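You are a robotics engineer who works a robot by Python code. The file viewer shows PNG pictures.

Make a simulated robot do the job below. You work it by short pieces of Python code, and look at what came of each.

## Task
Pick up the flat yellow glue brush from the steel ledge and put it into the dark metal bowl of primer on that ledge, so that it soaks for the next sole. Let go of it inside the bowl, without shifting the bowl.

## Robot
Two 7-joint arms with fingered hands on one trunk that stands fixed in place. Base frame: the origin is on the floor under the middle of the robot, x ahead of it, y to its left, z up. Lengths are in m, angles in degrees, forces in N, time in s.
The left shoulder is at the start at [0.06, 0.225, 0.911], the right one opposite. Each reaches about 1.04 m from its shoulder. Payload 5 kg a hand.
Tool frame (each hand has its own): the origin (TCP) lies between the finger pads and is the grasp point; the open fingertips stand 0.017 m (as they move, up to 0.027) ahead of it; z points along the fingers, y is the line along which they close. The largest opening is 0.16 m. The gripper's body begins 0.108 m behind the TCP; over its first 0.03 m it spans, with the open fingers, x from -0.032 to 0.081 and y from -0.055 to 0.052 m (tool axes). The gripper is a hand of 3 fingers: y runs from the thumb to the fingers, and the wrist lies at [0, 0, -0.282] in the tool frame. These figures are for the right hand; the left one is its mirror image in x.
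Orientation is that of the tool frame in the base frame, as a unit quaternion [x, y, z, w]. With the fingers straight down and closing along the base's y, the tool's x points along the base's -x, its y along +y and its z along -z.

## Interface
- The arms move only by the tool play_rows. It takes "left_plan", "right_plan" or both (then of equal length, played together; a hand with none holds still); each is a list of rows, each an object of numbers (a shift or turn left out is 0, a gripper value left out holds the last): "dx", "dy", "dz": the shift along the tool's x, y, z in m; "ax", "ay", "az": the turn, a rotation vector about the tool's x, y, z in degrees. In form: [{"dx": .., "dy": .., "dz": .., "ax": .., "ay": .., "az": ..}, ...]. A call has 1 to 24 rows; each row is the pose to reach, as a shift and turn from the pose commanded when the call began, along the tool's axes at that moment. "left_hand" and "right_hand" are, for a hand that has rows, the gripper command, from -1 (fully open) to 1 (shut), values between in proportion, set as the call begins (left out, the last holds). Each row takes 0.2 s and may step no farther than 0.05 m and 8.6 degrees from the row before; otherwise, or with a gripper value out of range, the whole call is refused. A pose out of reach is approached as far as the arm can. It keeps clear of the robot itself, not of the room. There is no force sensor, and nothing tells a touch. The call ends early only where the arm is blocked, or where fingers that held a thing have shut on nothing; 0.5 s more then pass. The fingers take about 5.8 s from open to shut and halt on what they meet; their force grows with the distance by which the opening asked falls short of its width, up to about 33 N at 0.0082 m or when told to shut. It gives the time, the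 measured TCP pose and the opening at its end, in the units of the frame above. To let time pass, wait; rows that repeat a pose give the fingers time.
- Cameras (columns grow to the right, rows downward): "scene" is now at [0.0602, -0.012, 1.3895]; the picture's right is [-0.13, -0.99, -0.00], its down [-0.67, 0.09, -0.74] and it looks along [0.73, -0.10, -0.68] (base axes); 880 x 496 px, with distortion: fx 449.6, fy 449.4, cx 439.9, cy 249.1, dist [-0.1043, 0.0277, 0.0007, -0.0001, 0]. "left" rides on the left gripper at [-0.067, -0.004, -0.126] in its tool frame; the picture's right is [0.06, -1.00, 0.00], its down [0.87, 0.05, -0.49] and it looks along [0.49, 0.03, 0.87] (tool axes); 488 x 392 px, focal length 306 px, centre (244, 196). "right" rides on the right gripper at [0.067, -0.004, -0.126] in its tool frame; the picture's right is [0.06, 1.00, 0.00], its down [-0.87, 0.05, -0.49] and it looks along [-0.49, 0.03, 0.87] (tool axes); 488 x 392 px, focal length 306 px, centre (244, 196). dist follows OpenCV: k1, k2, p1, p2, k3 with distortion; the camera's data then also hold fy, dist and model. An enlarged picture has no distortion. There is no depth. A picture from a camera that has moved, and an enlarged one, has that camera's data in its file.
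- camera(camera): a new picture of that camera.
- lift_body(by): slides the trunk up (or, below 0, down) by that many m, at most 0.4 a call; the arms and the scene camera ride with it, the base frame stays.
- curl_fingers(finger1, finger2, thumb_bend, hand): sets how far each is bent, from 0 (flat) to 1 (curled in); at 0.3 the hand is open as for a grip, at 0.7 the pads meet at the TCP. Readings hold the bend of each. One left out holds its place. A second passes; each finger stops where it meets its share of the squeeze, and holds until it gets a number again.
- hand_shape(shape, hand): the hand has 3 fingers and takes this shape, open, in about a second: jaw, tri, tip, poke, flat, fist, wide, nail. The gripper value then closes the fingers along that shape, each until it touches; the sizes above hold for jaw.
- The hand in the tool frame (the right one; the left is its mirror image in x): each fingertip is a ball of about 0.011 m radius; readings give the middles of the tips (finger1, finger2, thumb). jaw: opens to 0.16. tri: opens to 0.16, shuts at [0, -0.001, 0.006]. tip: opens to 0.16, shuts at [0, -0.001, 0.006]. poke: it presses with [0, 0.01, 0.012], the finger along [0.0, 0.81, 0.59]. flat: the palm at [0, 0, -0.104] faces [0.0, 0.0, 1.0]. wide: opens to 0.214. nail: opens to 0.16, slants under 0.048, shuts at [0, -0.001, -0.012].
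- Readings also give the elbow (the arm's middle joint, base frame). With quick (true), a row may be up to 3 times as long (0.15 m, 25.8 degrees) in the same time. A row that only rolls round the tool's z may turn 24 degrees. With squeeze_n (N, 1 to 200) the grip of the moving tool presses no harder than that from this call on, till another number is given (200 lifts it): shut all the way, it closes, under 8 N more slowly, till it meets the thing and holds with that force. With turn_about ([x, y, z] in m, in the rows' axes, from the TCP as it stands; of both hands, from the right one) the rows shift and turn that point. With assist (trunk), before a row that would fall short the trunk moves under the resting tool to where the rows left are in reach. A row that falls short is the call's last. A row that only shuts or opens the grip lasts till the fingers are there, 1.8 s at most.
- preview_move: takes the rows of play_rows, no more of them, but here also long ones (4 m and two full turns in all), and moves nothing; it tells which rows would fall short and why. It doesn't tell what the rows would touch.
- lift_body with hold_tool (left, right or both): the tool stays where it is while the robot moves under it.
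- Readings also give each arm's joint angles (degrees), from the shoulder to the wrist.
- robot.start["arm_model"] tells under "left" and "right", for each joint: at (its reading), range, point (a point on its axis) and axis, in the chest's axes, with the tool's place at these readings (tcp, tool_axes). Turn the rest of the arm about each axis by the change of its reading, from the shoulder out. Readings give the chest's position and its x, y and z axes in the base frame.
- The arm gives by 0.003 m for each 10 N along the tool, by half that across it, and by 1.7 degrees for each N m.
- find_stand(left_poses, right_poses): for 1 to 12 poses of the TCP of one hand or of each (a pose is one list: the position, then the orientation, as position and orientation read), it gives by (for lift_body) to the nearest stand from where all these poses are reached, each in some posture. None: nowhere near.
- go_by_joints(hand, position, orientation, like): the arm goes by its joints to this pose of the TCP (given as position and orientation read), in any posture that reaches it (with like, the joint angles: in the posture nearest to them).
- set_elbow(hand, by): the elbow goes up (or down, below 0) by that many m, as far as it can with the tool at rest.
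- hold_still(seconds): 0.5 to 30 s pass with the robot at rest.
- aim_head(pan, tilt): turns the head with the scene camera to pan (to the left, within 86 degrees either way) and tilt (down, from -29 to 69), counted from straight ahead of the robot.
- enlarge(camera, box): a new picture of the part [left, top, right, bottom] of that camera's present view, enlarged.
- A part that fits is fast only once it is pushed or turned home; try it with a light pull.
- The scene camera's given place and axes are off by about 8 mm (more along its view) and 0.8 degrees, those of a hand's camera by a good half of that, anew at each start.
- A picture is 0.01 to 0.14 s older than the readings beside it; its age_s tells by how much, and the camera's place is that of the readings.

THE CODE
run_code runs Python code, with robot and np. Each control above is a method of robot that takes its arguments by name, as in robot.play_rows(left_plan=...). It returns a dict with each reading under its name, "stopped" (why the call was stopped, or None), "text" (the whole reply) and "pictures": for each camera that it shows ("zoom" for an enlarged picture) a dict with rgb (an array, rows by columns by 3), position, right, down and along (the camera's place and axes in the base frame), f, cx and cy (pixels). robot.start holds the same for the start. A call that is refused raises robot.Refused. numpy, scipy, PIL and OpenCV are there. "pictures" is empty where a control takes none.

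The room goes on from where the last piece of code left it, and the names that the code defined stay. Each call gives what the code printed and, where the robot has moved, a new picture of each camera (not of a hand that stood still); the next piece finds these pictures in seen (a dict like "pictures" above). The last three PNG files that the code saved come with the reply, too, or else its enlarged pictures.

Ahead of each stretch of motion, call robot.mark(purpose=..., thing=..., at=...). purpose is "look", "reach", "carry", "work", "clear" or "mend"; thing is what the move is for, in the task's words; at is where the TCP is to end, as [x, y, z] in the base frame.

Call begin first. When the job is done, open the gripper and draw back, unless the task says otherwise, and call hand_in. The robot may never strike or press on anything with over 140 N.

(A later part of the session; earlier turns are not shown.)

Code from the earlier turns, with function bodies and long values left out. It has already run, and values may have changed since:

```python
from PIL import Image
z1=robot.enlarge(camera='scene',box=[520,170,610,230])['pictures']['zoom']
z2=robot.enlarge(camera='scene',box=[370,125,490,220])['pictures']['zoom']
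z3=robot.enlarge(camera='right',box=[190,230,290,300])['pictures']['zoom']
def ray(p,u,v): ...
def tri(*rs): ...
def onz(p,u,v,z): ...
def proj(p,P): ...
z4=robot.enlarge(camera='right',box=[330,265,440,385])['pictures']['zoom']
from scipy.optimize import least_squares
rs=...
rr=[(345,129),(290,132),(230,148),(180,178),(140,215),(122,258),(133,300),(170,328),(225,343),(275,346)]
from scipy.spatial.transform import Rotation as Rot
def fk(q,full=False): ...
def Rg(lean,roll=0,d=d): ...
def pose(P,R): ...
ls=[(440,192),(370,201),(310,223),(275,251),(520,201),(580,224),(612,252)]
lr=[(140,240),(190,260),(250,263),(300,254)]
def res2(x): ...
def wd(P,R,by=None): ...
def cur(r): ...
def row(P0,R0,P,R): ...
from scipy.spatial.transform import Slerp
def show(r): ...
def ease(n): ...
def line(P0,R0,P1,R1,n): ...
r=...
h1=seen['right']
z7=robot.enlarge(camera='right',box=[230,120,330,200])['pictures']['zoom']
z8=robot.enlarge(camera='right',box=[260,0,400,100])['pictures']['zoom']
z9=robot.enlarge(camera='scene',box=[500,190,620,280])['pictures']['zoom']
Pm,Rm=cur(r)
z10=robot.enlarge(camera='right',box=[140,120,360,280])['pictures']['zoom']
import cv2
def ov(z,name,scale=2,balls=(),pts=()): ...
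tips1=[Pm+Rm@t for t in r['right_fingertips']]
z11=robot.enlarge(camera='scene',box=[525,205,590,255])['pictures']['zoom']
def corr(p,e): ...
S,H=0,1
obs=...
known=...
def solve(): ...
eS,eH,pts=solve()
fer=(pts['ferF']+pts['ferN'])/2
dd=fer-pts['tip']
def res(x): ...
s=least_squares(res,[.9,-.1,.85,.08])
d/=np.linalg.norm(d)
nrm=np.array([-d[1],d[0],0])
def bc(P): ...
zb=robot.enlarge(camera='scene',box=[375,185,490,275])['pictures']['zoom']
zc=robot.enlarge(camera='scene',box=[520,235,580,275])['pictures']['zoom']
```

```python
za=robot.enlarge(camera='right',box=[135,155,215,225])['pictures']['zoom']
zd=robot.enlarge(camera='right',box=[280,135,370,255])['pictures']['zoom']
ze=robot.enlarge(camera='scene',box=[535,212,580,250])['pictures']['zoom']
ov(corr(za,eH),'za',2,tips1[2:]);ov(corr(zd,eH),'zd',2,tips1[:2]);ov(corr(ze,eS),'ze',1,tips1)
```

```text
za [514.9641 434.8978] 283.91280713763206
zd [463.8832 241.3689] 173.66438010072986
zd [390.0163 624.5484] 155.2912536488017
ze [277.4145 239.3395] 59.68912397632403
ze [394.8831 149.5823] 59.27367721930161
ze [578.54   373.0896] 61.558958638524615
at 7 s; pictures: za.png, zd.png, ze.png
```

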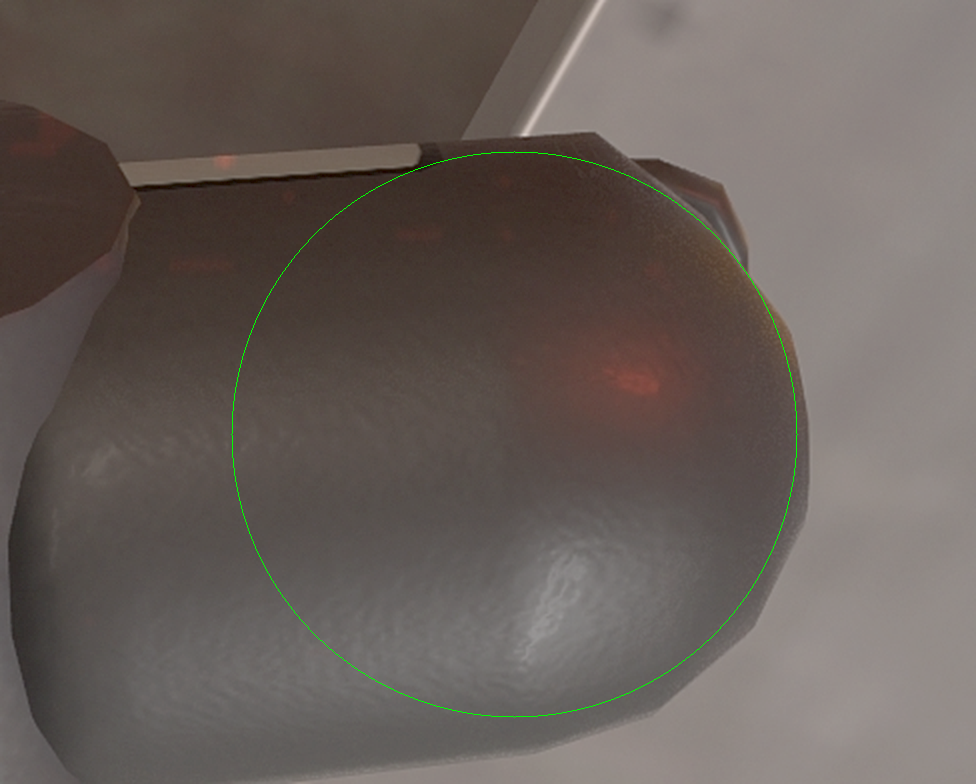

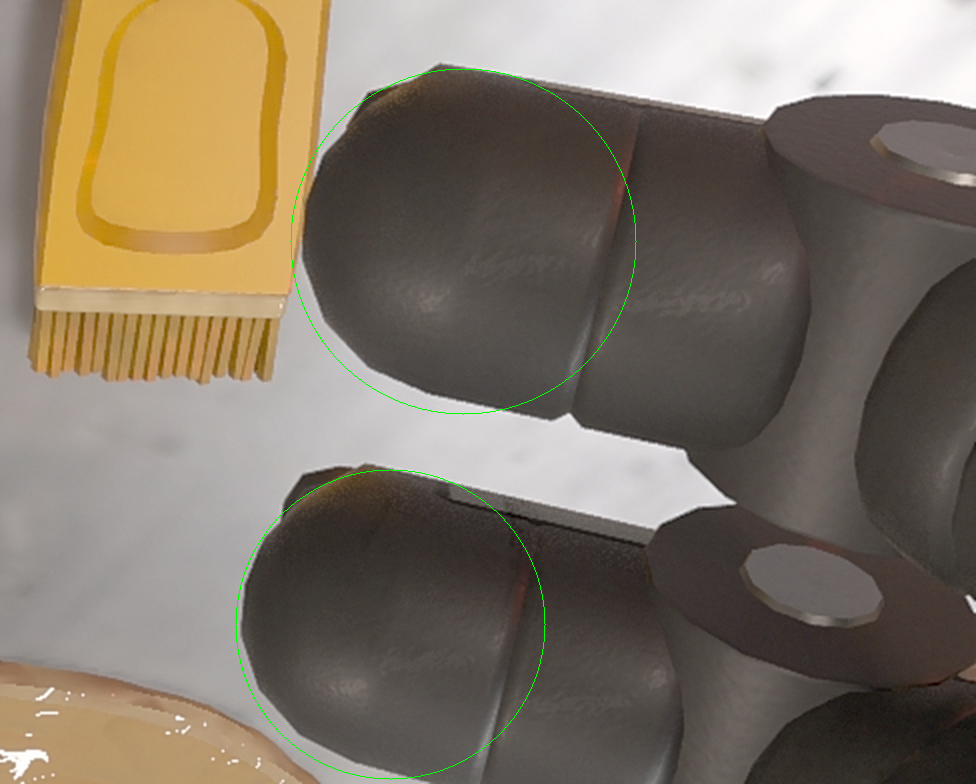

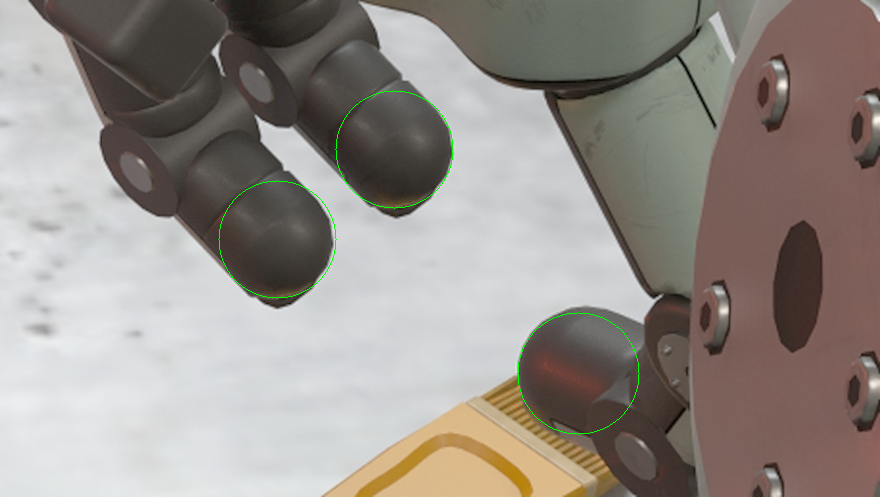

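```python
def hd(a):return np.array([np.cos(np.radians(a)),np.sin(np.radians(a)),0])
nails=np.array([[.020,.019,-.001],[-.010,.019,-.001],[.005,-.023,0]])
for sgr in(.05,.055,.06):
 for head in(-54,-50):
  for L,ro in((7,3),(8,3),(9,3),(10,3),(11,3.5)):
    R=Rg(L,ro,hd(head));Gs=pts['tip']+d*sgr+.0015*R[:,1];Gs[2]=.762
    t=robot.preview_move(right_plan=[row(Pm,Rm,Gs,R)])['text'].split('\n')[0]
    print(sgr,head,L,ro,round(wd(Gs,R,0),4),(nails@R.T)[:,2],t[:110])
```

```text
0.05 -54 7 3 0.7634 [-0.0005  0.0032 -0.0018] right hand would fall short: row 1 (row 1: the arm is stretched; short by 0.009 m and 1.0 degrees; no clear po
0.05 -54 8 3 0.7599 [-0.0008  0.0034 -0.0019] every row is in reach
0.05 -54 9 3 0.7565 [-0.0012  0.0035 -0.002 ] every row is in reach
0.05 -54 10 3 0.7531 [-0.0015  0.0037 -0.0021] every row is in reach
0.05 -54 11 3.5 0.748 [-0.0017  0.004  -0.0023] every row is in reach
0.05 -50 7 3 0.7624 [-0.0005  0.0032 -0.0018] right hand would fall short: row 1 (row 1: the arm is stretched; short by 0.006 m and 1.0 degrees; no clear po
0.05 -50 8 3 0.7588 [-0.0008  0.0034 -0.0019] every row is in reach
0.05 -50 9 3 0.7551 [-0.0012  0.0035 -0.002 ] every row is in reach
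0.05 -50 10 3 0.7515 [-0.0015  0.0037 -0.0021] every row is in reach
0.05 -50 11 3.5 0.7463 [-0.0017  0.004  -0.0023] every row is in reach
0.055 -54 7 3 0.7665 [-0.0005  0.0032 -0.0018] right hand would fall short: row 1 (row 1: the arm is stretched; short by 0.013 m and 2.0 degrees; no clear po
0.055 -54 8 3 0.763 [-0.0008  0.0034 -0.0019] right hand would fall short: row 1 (row 1: the arm is stretched; short by 0.009 m and 1.0 degrees; no clear po
0.055 -54 9 3 0.7596 [-0.0012  0.0035 -0.002 ] every row is in reach
0.055 -54 10 3 0.7562 [-0.0015  0.0037 -0.0021] every row is in reach
0.055 -54 11 3.5 0.7511 [-0.0017  0.004  -0.0023] every row is in reach
0.055 -50 7 3 0.7656 [-0.0005  0.0032 -0.0018] right hand would fall short: row 1 (row 1: the arm is stretched; short by 0.013 m and 2.0 degrees; no clear po
0.055 -50 8 3 0.7619 [-0.0008  0.0034 -0.0019] every row is in reach
0.055 -50 9 3 0.7582 [-0.0012  0.0035 -0.002 ] every row is in reach
0.055 -50 10 3 0.7546 [-0.0015  0.0037 -0.0021] every row is in reach
0.055 -50 11 3.5 0.7494 [-0.0017  0.004  -0.0023] every row is in reach
0.06 -54 7 3 0.7697 [-0.0005  0.0032 -0.0018] right hand would fall short: row 1 (row 1: the arm is stretched; short by 0.025 m and 3.0 degrees; no clear po
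0.06 -54 8 3 0.7662 [-0.0008  0.0034 -0.0019] right hand would fall short: row 1 (row 1: the arm is stretched; short by 0.017 m and 2.0 degrees; no clear po
0.06 -54 9 3 0.7627 [-0.0012  0.0035 -0.002 ] right hand would fall short: row 1 (row 1: the arm is stretched; short by 0.008 m and 1.0 degrees; no clear po
0.06 -54 10 3 0.7593 [-0.0015  0.0037 -0.0021] every row is in reach
0.06 -54 11 3.5 0.7542 [-0.0017  0.004  -0.0023] every row is in reach
0.06 -50 7 3 0.7688 [-0.0005  0.0032 -0.0018] right hand would fall short: row 1 (row 1: the arm is stretched; short by 0.02 m and 3.0 degrees; no clear pos
0.06 -50 8 3 0.7651 [-0.0008  0.0034 -0.0019] right hand would fall short: row 1 (row 1: the arm is stretched; short by 0.013 m and 2.0 degrees; no clear po
0.06 -50 9 3 0.7614 [-0.0012  0.0035 -0.002 ] every row is in reach
0.06 -50 10 3 0.7577 [-0.0015  0.0037 -0.0021] every row is in reach
0.06 -50 11 3.5 0.7525 [-0.0017  0.004  -0.0023] every row is in reach
at 7 s; pictures: scene
```

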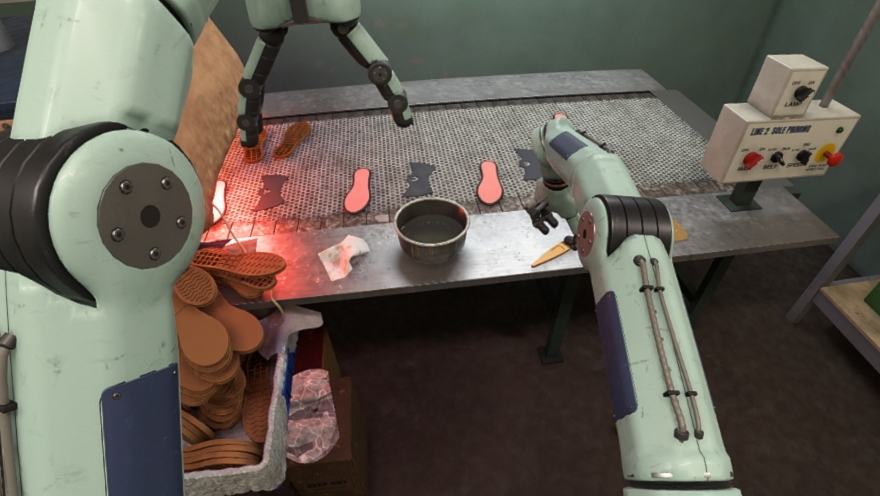

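```python
RG=Rg(10.5,3,hd(-53));GG=pts['tip']+d*.053+.0015*RG[:,1];GG[2]=.7625
robot.mark(purpose='reach',thing='flat yellow glue brush',at=[float(a) for a in GG])
P1=GG+[0,0,.008]
rows=line(Pm,Rm,P1,RG,7)
r=robot.play_rows(right_plan=rows);show(r);print(P1)
Pm,Rm=cur(r);print(Rot.from_matrix(RG.T@Rm).as_rotvec(degrees=True))
tips2=[Pm+Rm@t for t in r['right_fingertips']];print(tips2)
y1=robot.enlarge(camera='right',box=[130,20,400,330])['pictures']['zoom']
y2=robot.enlarge(camera='scene',box=[515,225,595,280])['pictures']['zoom']
ov(corr(y1,eH),'y1',2,tips2,pts.values());ov(corr(y2,eS),'y2',1,tips2,pts.values())
```

```text
stopped None t 8.7
  right_position [0.8449, -0.3793, 0.7692]
  right_orientation [0.443, 0.891, -0.019, 0.093]
  right_width 0.041
  right_shape nail
  right_bend [0.64, 0.64, 0.5]
  right_fingertips [[0.0152, 0.0305, -0.0113], [-0.0155, 0.0307, -0.0125], [0.0004, -0.0336, -0.0135]]
  right_joint angles [7.5, 77.7, -10.5, 25.3, -37.6, 76.5, -63.5]
  right_elbow [0.4568, -0.2941, 1.107]
  chest position [-0.0004, -0.0009, 1.0813]
[ 0.8438 -0.3774  0.7705]
[ 0.192  -0.0347  0.1298]
[array([ 0.8585, -0.3475,  0.779 ]), array([ 0.8765, -0.3714,  0.7858]), array([ 0.816 , -0.3978,  0.7808])]
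y1 [632.1743 377.1883] 66.04998230237776
y1 [604.4428 531.5313] 59.54637207127893
y1 [248.2246 441.7693] 64.2058200705705
y2 [245.2732 235.7492] 38.574907413513635
y2 [310.9201 167.5628] 38.21829596914582
y2 [465.5523 315.2942] 39.53624304412704
at 9 s; pictures: scene, right, y1.png, y2.png
```

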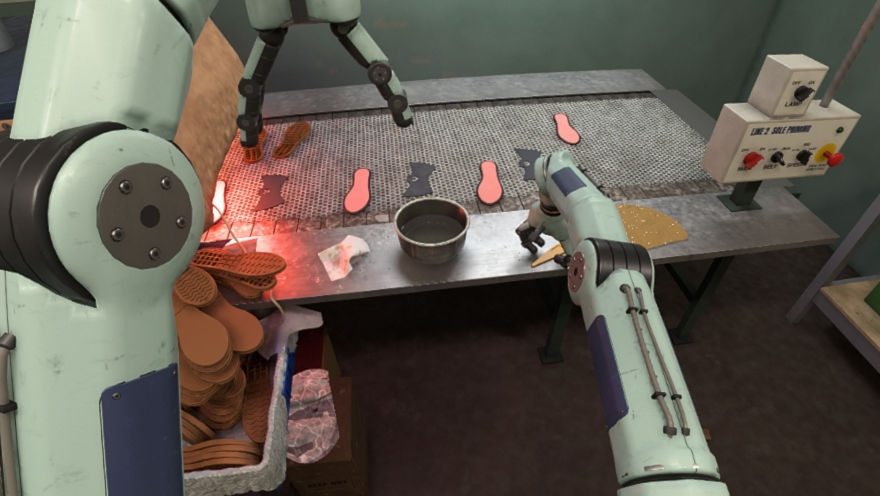

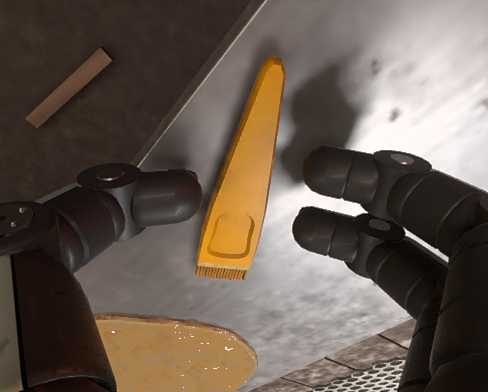

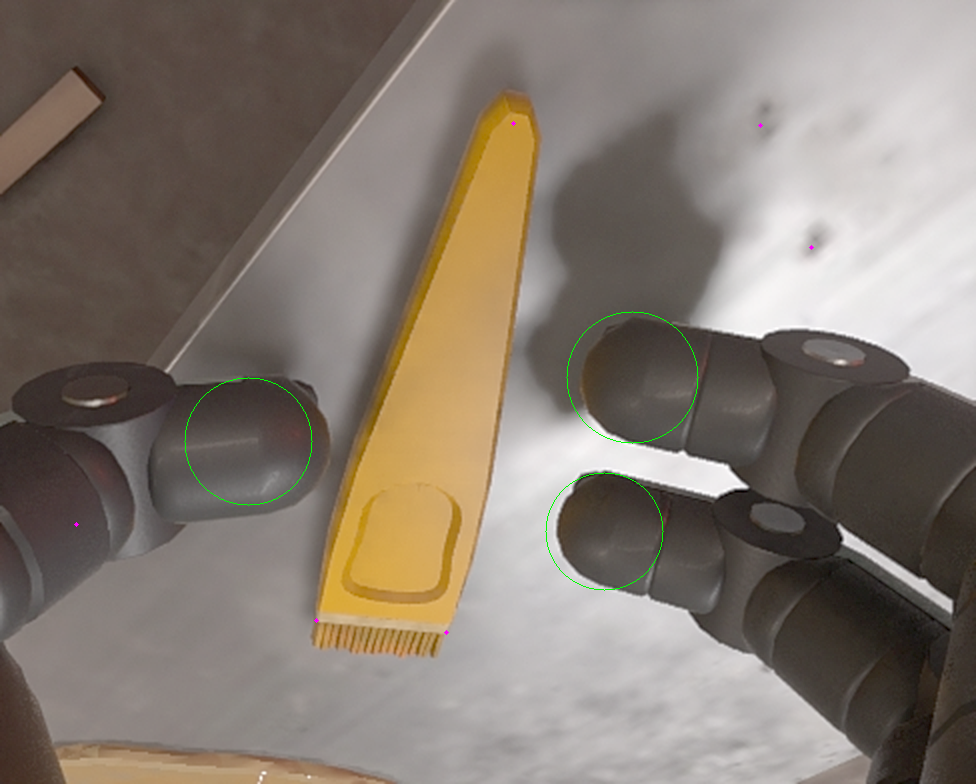

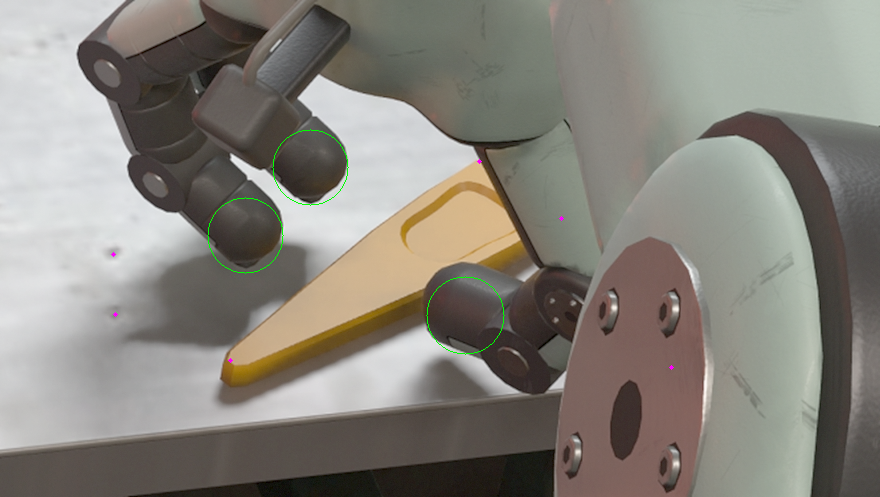

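```python
for n,uv in dict(tip=(517,113),ferF=(449,622),ferN=(320,610),sp1=(765,115),sp2=(817,238)).items():
    obs[n].append((H,y1,(uv[0]/2,uv[1]/2)))
known+= [(H,y1,(645/2,380/2),tips2[0]),(H,y1,(613/2,529/2),tips2[1]),(H,y1,(259/2,446/2),tips2[2]),(S,y2,(247,230),tips2[0]),(S,y2,(311,163),tips2[1]),(S,y2,(464,304),tips2[2])]
eS,eH,pts=solve()
q=corr(y1,eH)
for uv in[(512,360),(500,450),(490,500),(383,365),(355,440),(343,490)]:
    print(uv,Rm.T@(onz(q,uv[0]/2,uv[1]/2,.766)-Pm))
```

```text
21.6078110530598 [-0.0006 -0.002  -0.005  -0.0023 -0.0101  0.014 ] [-0.0032  0.0027 -0.0042  0.0026 -0.001   0.0033]
tip [ 0.815  -0.3314  0.7721] [0.001  0.0006 0.0014]
ferF [ 0.8877 -0.428   0.7688] [0.0012 0.0009 0.0014]
ferN [ 0.8601 -0.4432  0.769 ] [0.001  0.0009 0.0013]
sp0 [ 0.8044 -0.4569  0.7618] [0.0009 0.0008 0.0011]
sp1 [ 0.8479 -0.3082  0.7618] [0.0011 0.0006 0.0012]
sp2 [ 0.8726 -0.3143  0.7615] [0.0012 0.0007 0.0012]
(512, 360) [0.0118 0.0108 0.0016]
(500, 450) [-0.0096  0.011   0.0056]
(490, 500) [-0.0235  0.0105  0.0081]
(383, 365) [ 0.0097 -0.0129  0.0008]
(355, 440) [-0.0081 -0.0182  0.0039]
(343, 490) [-0.0216 -0.0208  0.0063]
at 9 s; pictures: none, as the robot has not moved
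```

```python
T=Pm+[0,0,-.008]-.001*Rm[:,1]
r=robot.play_rows(right_plan=[row(Pm,Rm,Pm+(T-Pm)*t,Rm) for t in(.6,1)]);show(r)
r=robot.play_rows(right_plan=[{'dx':0}],right_hand=1,squeeze_n=6);show(r)
Pm,Rm=cur(r);tips3=[Pm+Rm@t for t in r['right_fingertips']];print(tips3)
y3=robot.enlarge(camera='right',box=[130,20,400,330])['pictures']['zoom']
y4=robot.enlarge(camera='scene',box=[515,225,595,280])['pictures']['zoom']
ov(corr(y3,eH),'y3',2,(),pts.values());ov(corr(y4,eS),'y4',1,(),pts.values())
```

```text
stopped None t 9.5
  right_position [0.8461, -0.3792, 0.7614]
  right_orientation [0.443, 0.891, -0.019, 0.094]
  right_width 0.041
  right_shape nail
  right_bend [0.64, 0.64, 0.5]
  right_fingertips [[0.0152, 0.0305, -0.0113], [-0.0155, 0.0307, -0.0125], [0.0004, -0.0336, -0.0135]]
  right_joint angles [7.7, 78.2, -10.4, 25.3, -37.4, 75.7, -63.1]
  right_elbow [0.4563, -0.2978, 1.1]
  chest position [-0.0005, -0.0009, 1.0813]
stopped None t 11.5
  right_position [0.8458, -0.3791, 0.7616]
  right_orientation [0.443, 0.891, -0.02, 0.095]
  right_width 0.0177
  right_shape nail
  right_bend [0.71, 0.71, 0.55]
  right_fingertips [[0.0151, 0.0189, -0.0116], [-0.0148, 0.0175, -0.0114], [0.0002, -0.0231, -0.013]]
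  right_joint angles [7.7, 78.2, -10.4, 25.3, -37.4, 75.7, -63.1]
  right_elbow [0.4563, -0.2978, 1.1]
  chest position [-0.0007, -0.0008, 1.0813]
[array([ 0.8501, -0.3544,  0.7711]), array([ 0.8667, -0.3788,  0.7764]), array([ 0.8254, -0.3914,  0.7732])]
at 11 s; pictures: scene, right, y3.png, y4.png
```

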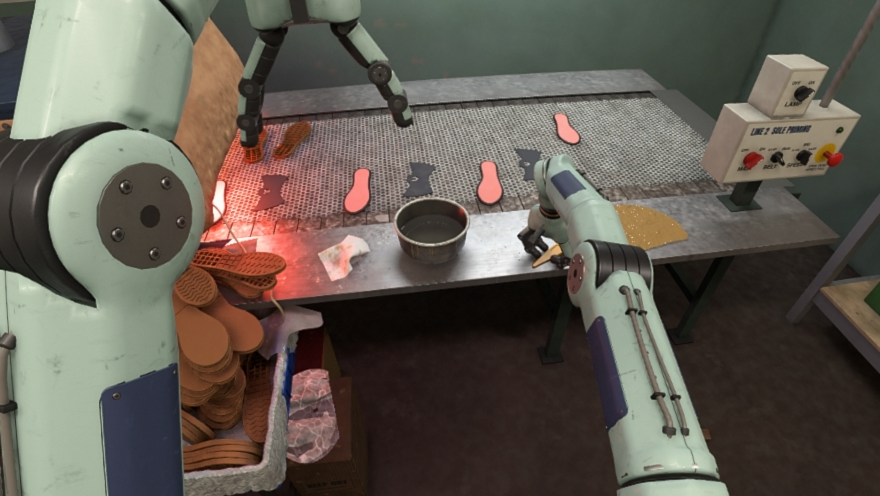

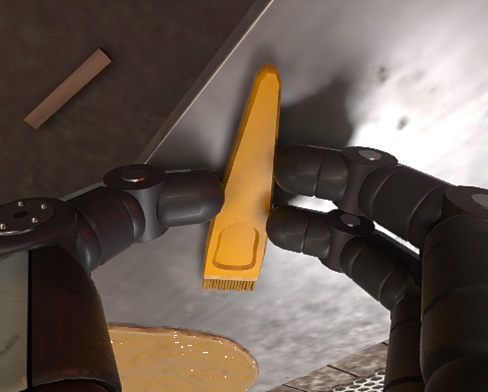

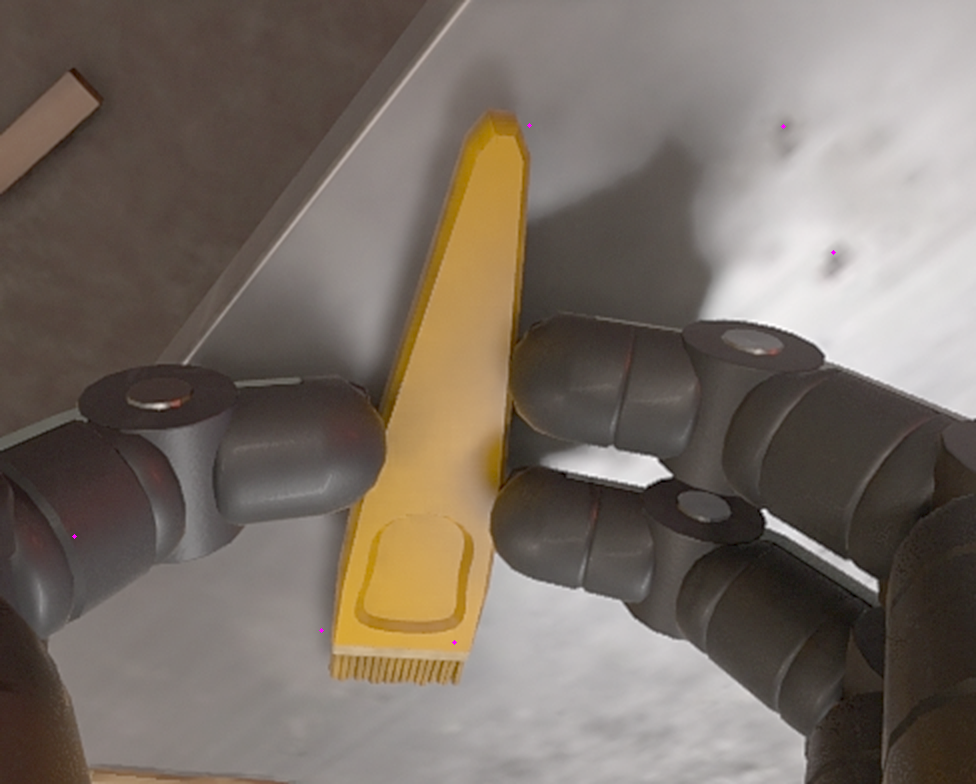

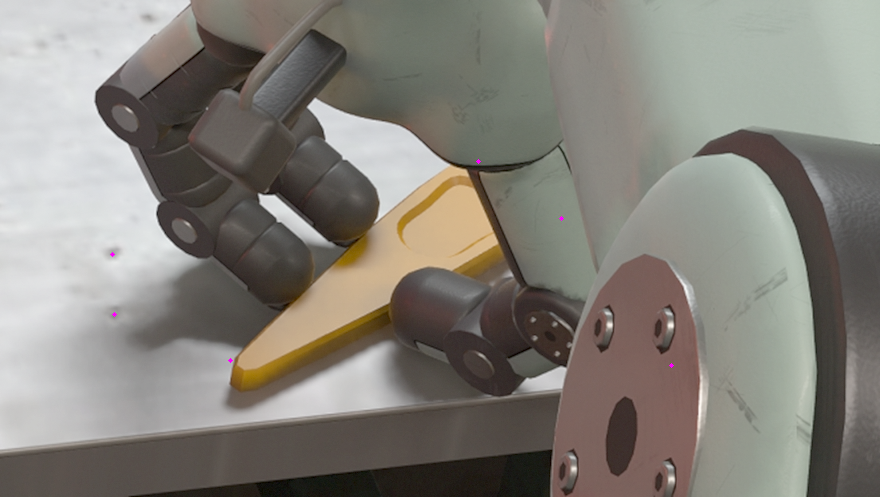

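```python
robot.mark(purpose='carry',thing='flat yellow glue brush',at=[.94,-.09,.82])
r=robot.play_rows(right_plan=[row(Pm,Rm,Pm+[0,0,h],Rm) for h in(.006,.014,.022,.030,.040,.050)]);show(r)
Pm,Rm=cur(r)
y5=robot.enlarge(camera='right',box=[130,20,400,330])['pictures']['zoom']
y6=robot.enlarge(camera='scene',box=[515,205,600,270])['pictures']['zoom']
ov(corr(y5,eH),'y5',2);ov(corr(y6,eS),'y6',1)
```

```text
stopped None t 13.1
  right_position [0.8442, -0.3791, 0.8114]
  right_orientation [0.443, 0.892, -0.018, 0.094]
  right_width 0.0177
  right_shape nail
  right_bend [0.71, 0.71, 0.55]
  right_fingertips [[0.0151, 0.0189, -0.0116], [-0.0148, 0.0175, -0.0114], [0.0002, -0.0231, -0.013]]
  right_joint angles [6.1, 73.7, -11.1, 27.3, -38.0, 79.0, -64.5]
  right_elbow [0.4552, -0.2941, 1.1365]
  chest position [-0.0006, -0.0009, 1.0812]
at 13 s; pictures: scene, right, y5.png, y6.png
```

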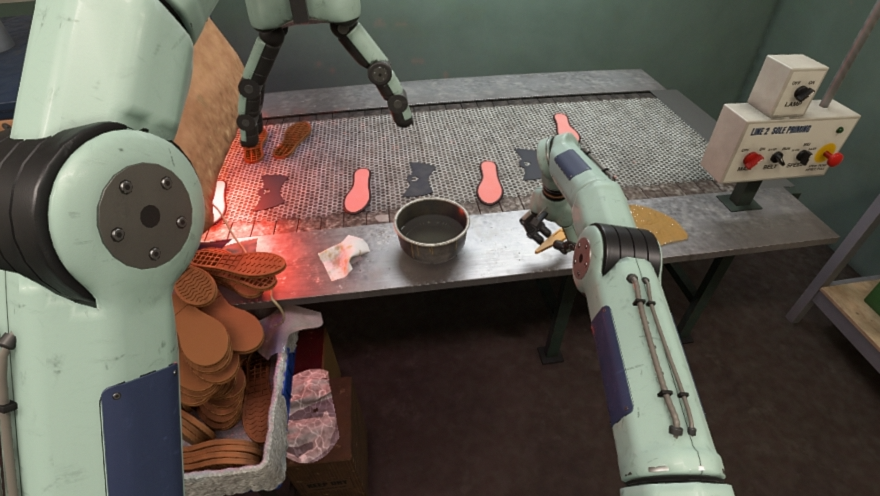

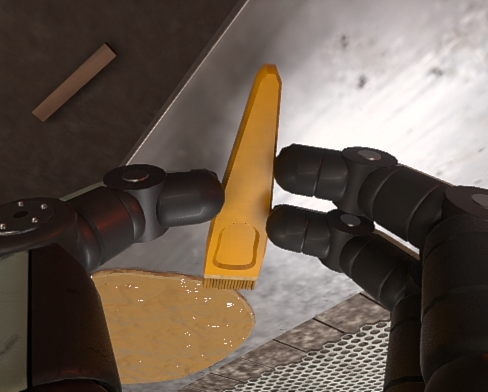

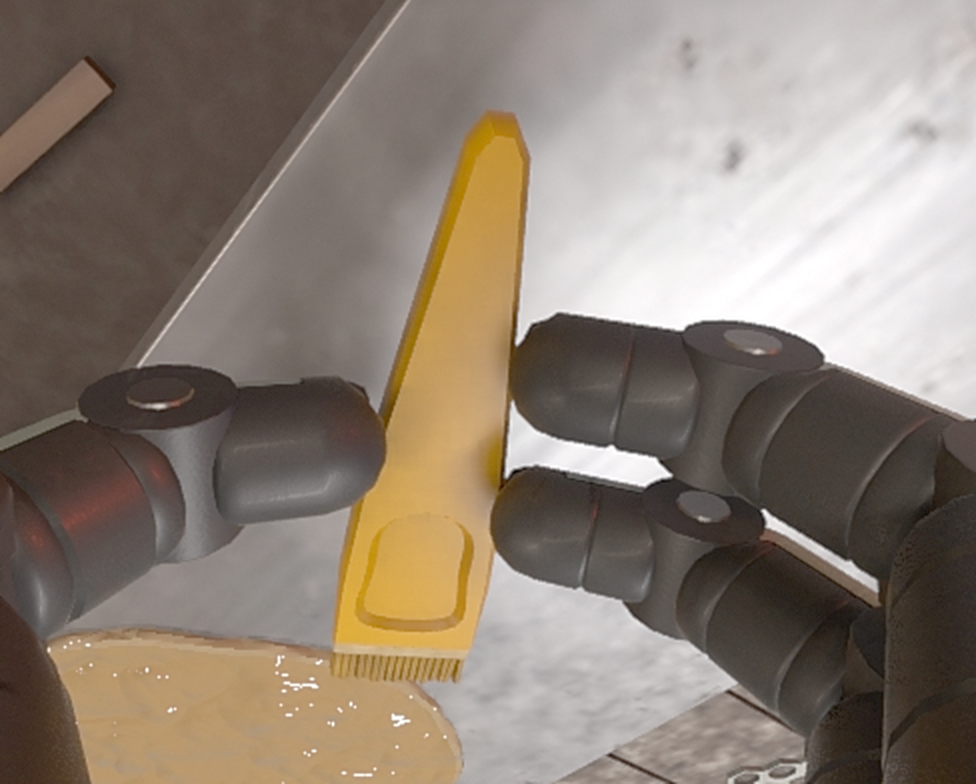

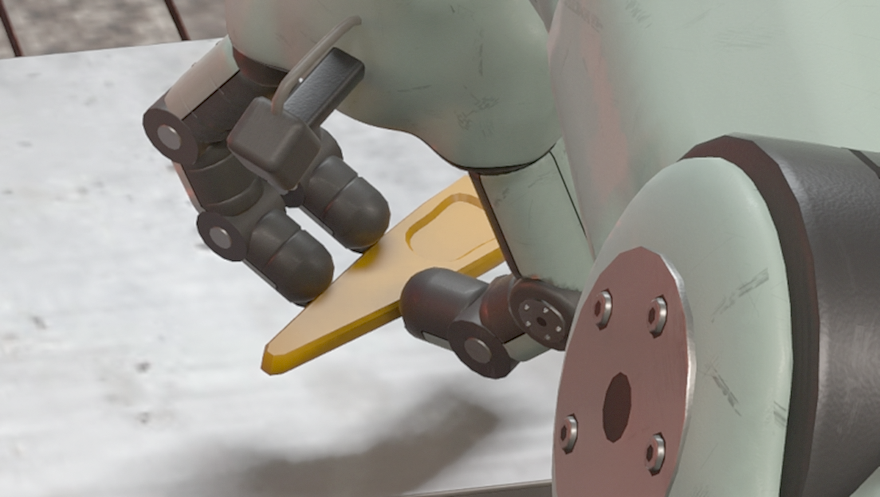

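```python
rb=[(440,75),(350,87),(285,121),(245,166),(232,210),(247,259),(295,302),(365,326),(440,332),(520,318),(590,283),(632,233),(639,193),(622,149),(580,111),(515,84)]
def res(x):
    o=[]
    for p,pp in((corr(z2,eS),rs),(corr(z4,eH),rr),(corr(zb,eS),rb)):
        for u,v in pp:
            P=onz(p,u,v,x[2]);o.append(np.hypot(*(P[:2]-x[:2]))-x[3])
    return o
s=least_squares(res,[.9,-.1,.85,.08]);print('bowl',s.x,np.abs(s.fun).max());B=s.x
# drips on the outside wall as a check
print(tri(ray(corr(z2,eS),442,383),ray(corr(zb,eS),440,384)),tri(ray(corr(z2,eS),576,367),ray(corr(zb,eS),568,361),ray(corr(z4,eH),211,89)))
lb=[(440,161),(360,173),(300,208),(272,240),(520,173),(580,207),(610,243)]
def res2(x):
    o=[]
    for p,pp in((corr(z2,eS),ls),(corr(z4,eH),lr),(corr(zb,eS),lb)):
        for u,v in pp:
            P=onz(p,u,v,x[0]);o.append(np.hypot(*(P[:2]-B[:2]))-x[1])
    return o
s2=least_squares(res2,[.81,.08]);print('liquid',s2.x,np.abs(s2.fun).max())
for zz in(.763,.767,.771):
    print(zz,[round(float(np.hypot(*(onz(corr(p,eS),u,v,zz)[:2]-B[:2]))),4) for p,u,v in[(zb,440,208),(zb,440,203),(zb,297,275),(zb,350,225),(z2,440,236),(zb,440,434),(z2,440,448)]])
qh=corr(y5,eH);qs=corr(y6,eS);hh=corr(seen['right'],eH)
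tl=lambda P:Rm.T@(P-Pm)
for n,a,b in[('f1dip',(752,342),(220,238)),('thip',(160,392),(479,350)),('btip',(503,135),(270,346))]:
    P,e=tri(ray(qh,a[0]/2,a[1]/2),ray(qs,*b));print(n,tl(P),e)
P,e=tri(ray(hh,21,214),ray(qs,545,322));print('thmcp',tl(P),e)
o,dv=ray(qs,169,138);o=tl(o);dv=Rm.T@dv;print('f1pip',o+dv*(.028-o[0])/dv[0])
for uv in[(502,112),(333,676),(460,682)]:print(uv,tl(onz(qh,uv[0]/2,uv[1]/2,.816)))
```

```text
bowl [ 0.9404 -0.0952  0.8439  0.0934] 0.0017283084750570332
(array([ 0.8479, -0.0856,  0.8123]), [0.0002, 0.0002]) (array([ 0.8663, -0.1458,  0.8013]), [0.0006, 0.0003, 0.0009])
liquid [0.7965 0.0847] 0.0022588216648173343
0.763 [0.0894, 0.0934, 0.081, 0.0898, 0.0967, 0.0745, 0.074]
0.767 [0.0845, 0.0885, 0.0785, 0.0855, 0.0905, 0.0785, 0.0791]
0.771 [0.0797, 0.0836, 0.0761, 0.0812, 0.0843, 0.0826, 0.0843]
f1dip [ 0.0231  0.0463 -0.0166] [0.0005, 0.0005]
thip [ 0.0109 -0.0461 -0.0207] [0.0001, 0.0001]
btip [ 0.052   0.004  -0.0221] [0.0001, 0.0001]
thmcp [ 0.0141 -0.0677 -0.0564] [0.0001, 0.0001]
f1pip [ 0.028   0.0648 -0.0573]
(502, 112) [ 0.0539  0.0041 -0.0146]
(333, 676) [-0.0811 -0.0229  0.0093]
(460, 682) [-0.0835  0.0093  0.0114]
at 13 s; pictures: none, as the robot has not moved
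```

```python
from scipy.optimize import minimize
def chain(ps,n=5):
    ps=np.array(ps,float);return np.vstack([np.linspace(a,b,n) for a,b in zip(ps[:-1],ps[1:])])
def handm(o=0):
    L=[chain([[x,.018+o,-.0115,.012],[x,.046+o,-.017,.014],[x,.065+o*.7,-.057,.016],[x,.035,-.115,.02]]) for x in(-.016,.016)]
    L.append(chain([[0,-.023-o,-.013,.013],[0,-.046-o,-.021,.015],[0,-.068-o*.7,-.056,.019],[0,-.035,-.12,.024]]))
    L.append(np.array([[.067,0,-.126,.025],[0,0,-.14,.05]]));return np.vstack(L)
HM=handm(.007)
BM=np.vstack([chain([[.052,.004,-.015,.005],[-.04,.009,.003,.005],[-.080,.006,.011,.004]]),chain([[.052,.004,-.015,.005],[-.04,-.016,.002,.005],[-.078,-.0195,.009,.004]])])
prof=chain([[0,.765],[.068,.765],[.079,.773],[.085,.796],[.089,.843],[.0934,.848],[.098,.843],[.092,.835],[.088,.79],[.075,.762],[.6,.762]],60)
def clr(M,P,R):
    W=P+M[:,:3]@R.T;rz=np.c_[np.hypot(W[:,0]-B[0],W[:,1]-B[1]),W[:,2]]
    return np.linalg.norm(rz[:,None]-prof[None],axis=2).min(1)-M[:,3],W
def Rp(head,lean,az):
    return Rot.from_rotvec(-np.cross([0,0,1],hd(az))*np.radians(lean)).as_matrix()@Rg(0,0,hd(head))
sol={}
for head in(-80,-95,-110,-125,-140,-155,-170):
    def cost(x,pr=False):
        P=x[:3]/100;R=Rp(head,x[3],x[4]);ch,W=clr(HM,P,R);cb,V=clr(BM,P,R)
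        low=(V[:,2]-BM[:,3]).min();fl=(W[:,2]-HM[:,3]).min();rad=np.hypot(V[:,0]-B[0],V[:,1]-B[1]).max()
        w=wd(P,R,0)
        if pr:print(head,P,x[3:].round(1),'hand',ch.min().round(3),'low',low.round(3),'fing',fl.round(3),'rad',rad.round(3),'wd',w.round(3),'tip',V[0],'bris',(V[9]+V[19])/2,'rot',np.degrees(Rot.from_matrix(Rm.T@R).magnitude()).round())
        return -min(ch.min(),.025)+5*abs(low-.770)+5*max(0,.801-fl)+5*max(0,rad-.062)+5*max(0,w-.748)+1e-4*abs(x[3])
    best=min((minimize(cost,[94,-8,82,33,a],method='Nelder-Mead',options=dict(maxiter=1500,initial_simplex=np.array([94,-8,82,33,a])+np.vstack([np.zeros(5),np.diag([1,1,1,4,10])]))) for a in(0,20)),key=lambda o:o.fun)
    cost(best.x,True);sol[head]=best.x
```

```text
-80 [ 0.9105 -0.0904  0.825 ] [40.2 54.2] hand -0.013 low 0.77 fing 0.802 rad 0.062 wd 0.746 tip [ 0.8944 -0.0539  0.8618] bris [ 0.9297 -0.1526  0.7787] rot 52.0
-95 [ 0.9172 -0.0821  0.8222] [35.5 41.9] hand -0.014 low 0.77 fing 0.803 rad 0.062 wd 0.737 tip [ 0.9136 -0.0415  0.858 ] bris [ 0.9165 -0.1485  0.7778] rot 57.0
-110 [ 0.9309 -0.0823  0.8207] [34.5 25.7] hand -0.015 low 0.77 fing 0.802 rad 0.06 wd 0.732 tip [ 0.9384 -0.0415  0.8558] bris [ 0.9123 -0.1471  0.7778] rot 67.0
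-125 [ 0.9342 -0.0817  0.8242] [34.5 21. ] hand -0.014 low 0.77 fing 0.81 rad 0.06 wd 0.732 tip [ 0.9519 -0.0473  0.8622] bris [ 0.9    -0.1362  0.7767] rot 80.0
-140 [ 0.947  -0.0997  0.8282] [35.7 28.6] hand 0.005 low 0.77 fing 0.819 rad 0.06 wd 0.745 tip [ 0.9732 -0.0782  0.8706] bris [ 0.9003 -0.1354  0.7741] rot 95.0
-155 [ 0.9673 -0.0937  0.8299] [37.3 12.8] hand 0.01 low 0.77 fing 0.821 rad 0.059 wd 0.748 tip [ 0.997  -0.0797  0.8731] bris [ 0.9145 -0.1161  0.7742] rot 108.0
-170 [ 0.9559 -0.091   0.8281] [34.3  8.4] hand 0.011 low 0.77 fing 0.817 rad 0.05 wd 0.748 tip [ 0.9904 -0.0885  0.8698] bris [ 0.8961 -0.0952  0.7752] rot 121.0
at 13 s; pictures: none, as the robot has not moved
```

```python
from scipy.optimize import differential_evolution
def ev(P,R):
    ch,W=clr(HM,P,R);cb,V=clr(BM,P,R)
    return dict(hand=ch.min(),brush=cb.min(),low=(V[:,2]-BM[:,3]).min(),fing=(W[:,2]-HM[:,3]).min(),rad=np.hypot(V[:,0]-B[0],V[:,1]-B[1]).max(),wd=wd(P,R,0),tip=V[0],bris=(V[9]+V[19])/2)
def pe(e):print({k:np.round(v,3).tolist() for k,v in e.items()})
for head in(-145,-155,-165,-175):
    def cost(x):
        e=ev(x[:3],Rp(head,x[3],x[4]))
        return -e['hand']+5*abs(e['low']-.772)+5*max(0,e['rad']-.06)+5*max(0,e['wd']-.745)+2*max(0,.04-np.hypot(*(e['bris'][:2]-B[:2])))
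    o=differential_evolution(cost,[(.92,.98),(-.12,-.07),(.81,.85),(30,42),(-10,35)],seed=0,maxiter=80,popsize=10,polish=False)
    print(head,o.x);pe(ev(o.x[:3],Rp(head,*o.x[3:])));sol[head]=o.x
```

```text
-145 [ 0.9505 -0.0828  0.8361 40.2862 34.9696]
{'hand': 0.013, 'brush': 0.007, 'low': 0.772, 'fing': 0.823, 'rad': 0.045, 'wd': 0.744, 'tip': [0.977, -0.069, 0.881], 'bris': [0.903, -0.108, 0.777]}
-155 [ 0.9545 -0.0746  0.8365 40.6626 33.2896]
{'hand': 0.014, 'brush': 0.007, 'low': 0.772, 'fing': 0.82, 'rad': 0.052, 'wd': 0.744, 'tip': [0.985, -0.068, 0.881], 'bris': [0.901, -0.088, 0.779]}
-165 [ 0.9566 -0.0778  0.8371 41.272  22.5066]
{'hand': 0.014, 'brush': 0.007, 'low': 0.772, 'fing': 0.821, 'rad': 0.05, 'wd': 0.73, 'tip': [0.987, -0.077, 0.882], 'bris': [0.902, -0.082, 0.779]}
-175 [ 0.9594 -0.0833  0.8356 39.5822 10.8553]
{'hand': 0.014, 'brush': 0.007, 'low': 0.772, 'fing': 0.821, 'rad': 0.051, 'wd': 0.732, 'tip': [0.991, -0.087, 0.88], 'bris': [0.904, -0.079, 0.778]}
at 13 s; pictures: none, as the robot has not moved
```

```python
x=sol[-145];PF=x[:3].copy();RF=Rp(-145,*x[3:])
PA=PF+[-.003,0,.06]
cp=np.array([Pm,Pm+[-.01,.04,.13],PA+[-.03,-.02,.11],PA])
def bez(t):return (1-t)**3*cp[0]+3*t*(1-t)**2*cp[1]+3*t*t*(1-t)*cp[2]+t**3*cp[3]
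sl=Slerp([0,1],Rot.from_matrix([Rm,RF]))
path=[(bez(t),sl(min(1,t/.95)).as_matrix()) for t in ease(20)]
for P,R in path:
    e=ev(P,R);print(P,{k:round(float(e[k]),3) for k in('hand','brush','low','wd')})
rows=[row(Pm,Rm,P,R) for P,R in path]
print(max(np.degrees(Rot.from_matrix(a[1].T@b[1]).magnitude()) for a,b in zip(path,path[1:])))
print(robot.preview_move(right_plan=rows)['text'])
```

```text
[ 0.8436 -0.3752  0.8224] {'hand': 0.058, 'brush': 0.059, 'low': 0.821, 'wd': 0.753}
[ 0.8434 -0.3691  0.8355] {'hand': 0.071, 'brush': 0.069, 'low': 0.831, 'wd': 0.753}
[ 0.844  -0.3604  0.8502] {'hand': 0.084, 'brush': 0.081, 'low': 0.843, 'wd': 0.755}
[ 0.8456 -0.3487  0.8658] {'hand': 0.099, 'brush': 0.093, 'low': 0.855, 'wd': 0.756}
[ 0.8484 -0.3339  0.8816] {'hand': 0.114, 'brush': 0.104, 'low': 0.866, 'wd': 0.758}
[ 0.8526 -0.316   0.8971] {'hand': 0.116, 'brush': 0.115, 'low': 0.877, 'wd': 0.759}
[ 0.858  -0.2954  0.9116] {'hand': 0.115, 'brush': 0.112, 'low': 0.887, 'wd': 0.761}
[ 0.8647 -0.2727  0.9245] {'hand': 0.112, 'brush': 0.11, 'low': 0.895, 'wd': 0.762}
[ 0.8724 -0.2484  0.9354] {'hand': 0.109, 'brush': 0.111, 'low': 0.901, 'wd': 0.762}
[ 0.8808 -0.2234  0.9438] {'hand': 0.106, 'brush': 0.107, 'low': 0.905, 'wd': 0.762}
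[ 0.8898 -0.1987  0.9493] {'hand': 0.1, 'brush': 0.097, 'low': 0.906, 'wd': 0.761}
[ 0.8988 -0.1752  0.9519] {'hand': 0.097, 'brush': 0.082, 'low': 0.905, 'wd': 0.759}
[ 0.9077 -0.1535  0.9515] {'hand': 0.098, 'brush': 0.065, 'low': 0.901, 'wd': 0.757}
[ 0.9161 -0.1344  0.9482] {'hand': 0.096, 'brush': 0.049, 'low': 0.894, 'wd': 0.753}
[ 0.9238 -0.1183  0.9424] {'hand': 0.093, 'brush': 0.038, 'low': 0.886, 'wd': 0.75}
[ 0.9306 -0.1055  0.9346] {'hand': 0.085, 'brush': 0.033, 'low': 0.875, 'wd': 0.746}
[ 0.9364 -0.0958  0.9252] {'hand': 0.077, 'brush': 0.033, 'low': 0.864, 'wd': 0.741}
[ 0.9411 -0.0892  0.9151] {'hand': 0.068, 'brush': 0.033, 'low': 0.852, 'wd': 0.738}
[ 0.9448 -0.085   0.9051] {'hand': 0.06, 'brush': 0.034, 'low': 0.841, 'wd': 0.738}
[ 0.9475 -0.0828  0.8961] {'hand': 0.054, 'brush': 0.036, 'low': 0.832, 'wd': 0.741}
6.666187332066701
every row is in reach
right fingertips at the last pose, as now bent (base frame): [[0.961, -0.096, 0.916], [0.942, -0.108, 0.896], [0.927, -0.069, 0.907]]
at 13 s; pictures: scene
```

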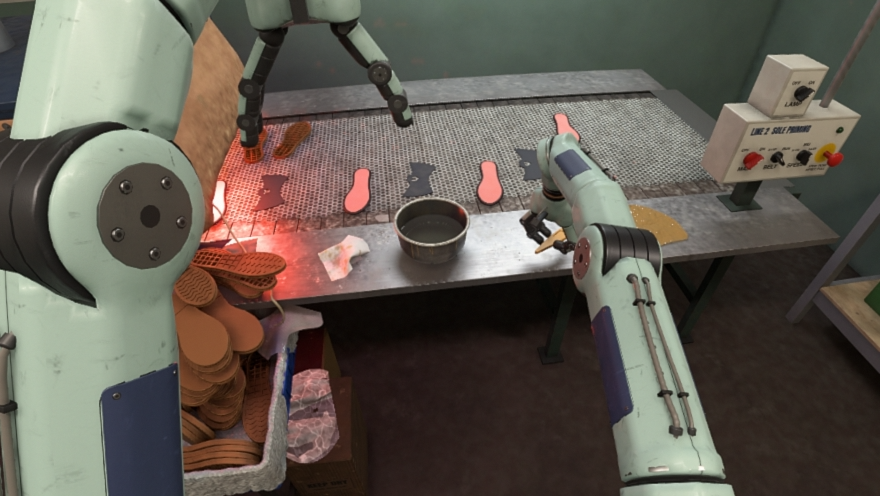

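```python
cp=np.array([Pm,Pm+[-.04,.04,.13],PA+[-.035,-.02,.11],PA])
path=[(bez(t),sl(min(1,t/.92)).as_matrix()) for t in ease(20)]
E=[ev(P,R) for P,R in path]
print(max(e['wd'] for e in E),min(e['brush'] for e in E),min(e['hand'] for e in E))
rows=[row(Pm,Rm,P,R) for P,R in path]
pv=robot.preview_move(right_plan=rows)['text'];print(pv)
if 'every row is in reach' in pv and min(e['brush'] for e in E)>.025:
    robot.mark(purpose='carry',thing='flat yellow glue brush into the bowl of primer',at=[float(a) for a in PF])
    r=robot.play_rows(right_plan=rows);show(r)
    Pm,Rm=cur(r)
    rim=[np.r_[B[:2]+B[3]*hd(a)[:2],B[2]] for a in range(0,360,6)]
    h=robot.camera(camera='right')['pictures']['right']
    y7=robot.enlarge(camera='scene',box=[360,160,510,280])['pictures']['zoom']
    ov(corr(h,eH),'h',2,(),rim+list(Pm+BM[:,:3]@Rm.T));ov(corr(y7,eS),'y7',1,(),rim+list(Pm+BM[:,:3]@Rm.T))
```

```text
0.7502906442722368 0.03149349822001593 0.05411608032846332
every row is in reach
right fingertips at the last pose, as now bent (base frame): [[0.961, -0.096, 0.916], [0.942, -0.108, 0.896], [0.927, -0.069, 0.907]]
stopped None t 17.6
  right_position [0.9465, -0.0831, 0.8973]
  right_orientation [0.895, 0.283, 0.33, -0.104]
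  right_width 0.0177
  right_shape nail
  right_bend [0.71, 0.71, 0.55]
  right_fingertips [[0.0151, 0.0189, -0.0116], [-0.0148, 0.0175, -0.0114], [0.0002, -0.0231, -0.013]]
  right_joint angles [-5.0, 70.8, -5.0, 38.6, 0.0, 44.9, 35.0]
  right_elbow [0.4503, -0.2241, 1.1826]
  chest position [-0.0007, -0.0009, 1.0813]
at 18 s; pictures: scene, right, h.png, y7.png
```

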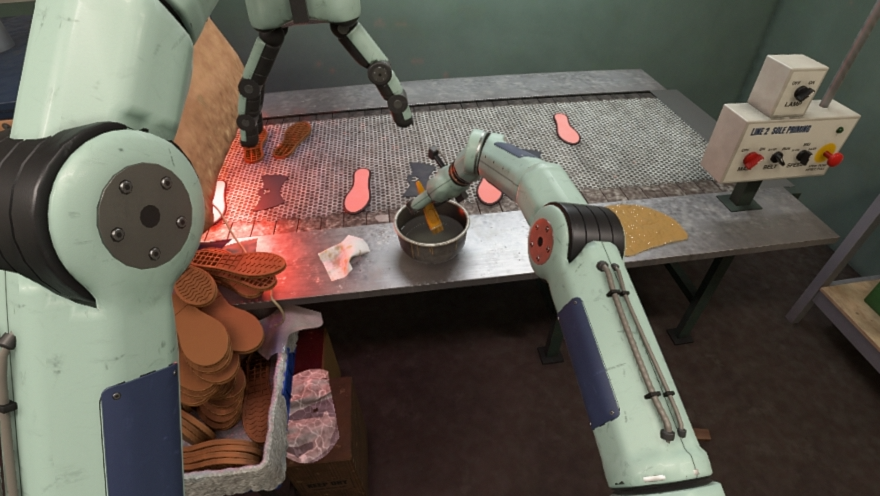

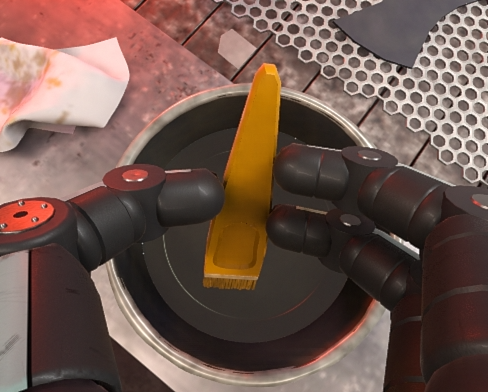

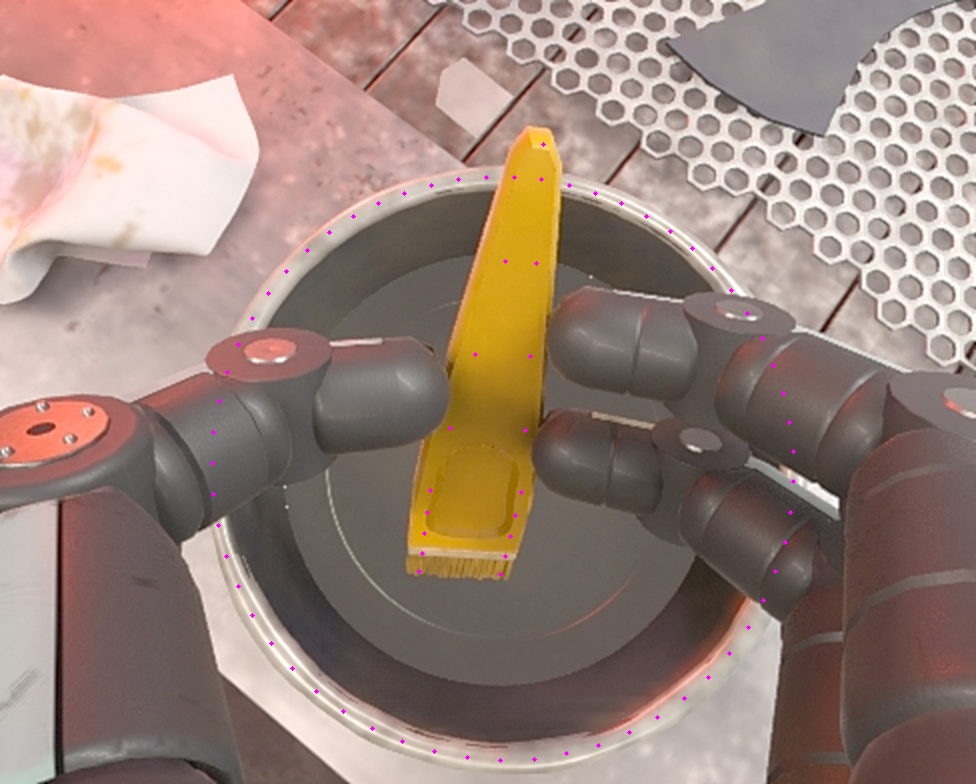

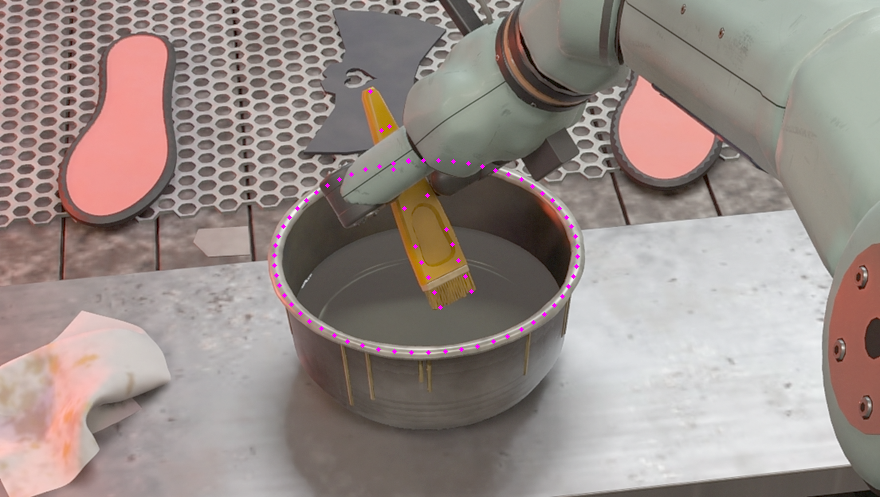

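```python
y8=robot.enlarge(camera='scene',box=[390,165,490,245])['pictures']['zoom']
def ovm(z,name,M,scale=1):
    im=np.array(Image.fromarray(z['rgb']).resize((z['rgb'].shape[1]*scale,z['rgb'].shape[0]*scale),Image.LANCZOS));im=(255*(im/255.)**.6).astype(np.uint8)
    for m in M:
        P=Pm+Rm@m[:3];dep=(P-z['position'])@z['along']
        if dep<.05:continue
        u=proj(z,P)*scale;cv2.circle(im,(int(u[0]),int(u[1])),int(m[3]*z['f']/dep*scale),(0,255,0),1)
    Image.fromarray(im).save(name+'.png')
M0=handm(0);ovm(corr(y8,eS),'y8',M0[[0,4,9,14,15,19,24,29,30,34,39,44,45,46]])
rh=[(455,178),(350,213),(285,268),(250,320),(222,550),(262,640),(345,718),(440,757),(540,763),(650,725),(735,650),(580,186),(670,228),(725,280)]
def res(x):
    o=[]
    for p,pp in((corr(z2,eS),rs),(corr(zb,eS),rb),(corr(h,eH),[(a/2,b/2) for a,b in rh]*3)):
        for u,v in pp:
            P=onz(p,u,v,x[2]);o.append(np.hypot(*(P[:2]-x[:2]))-x[3])
    return o
s=least_squares(res,B);print(B,s.x,np.abs(s.fun).max());B=s.x
pe(ev(PF,RF));c,W=clr(HM,PF,RF);print(c.round(3))
```

```text
[ 0.9404 -0.0952  0.8439  0.0934] [ 0.94   -0.095   0.8443  0.0937] 0.002163113993758972
{'hand': 0.013, 'brush': 0.007, 'low': 0.772, 'fing': 0.823, 'rad': 0.046, 'wd': 0.744, 'tip': [0.977, -0.069, 0.881], 'bris': [0.903, -0.108, 0.777]}
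[0.055 0.047 0.04  0.032 0.025 0.025 0.02  0.015 0.013 0.013 0.013 0.022
 0.031 0.039 0.047 0.049 0.044 0.038 0.033 0.027 0.027 0.028 0.03  0.031
 0.034 0.034 0.046 0.056 0.066 0.074 0.041 0.036 0.03  0.024 0.018 0.018
 0.015 0.014 0.013 0.015 0.015 0.027 0.038 0.048 0.058 0.125 0.047]
at 18 s; pictures: y8.png
```

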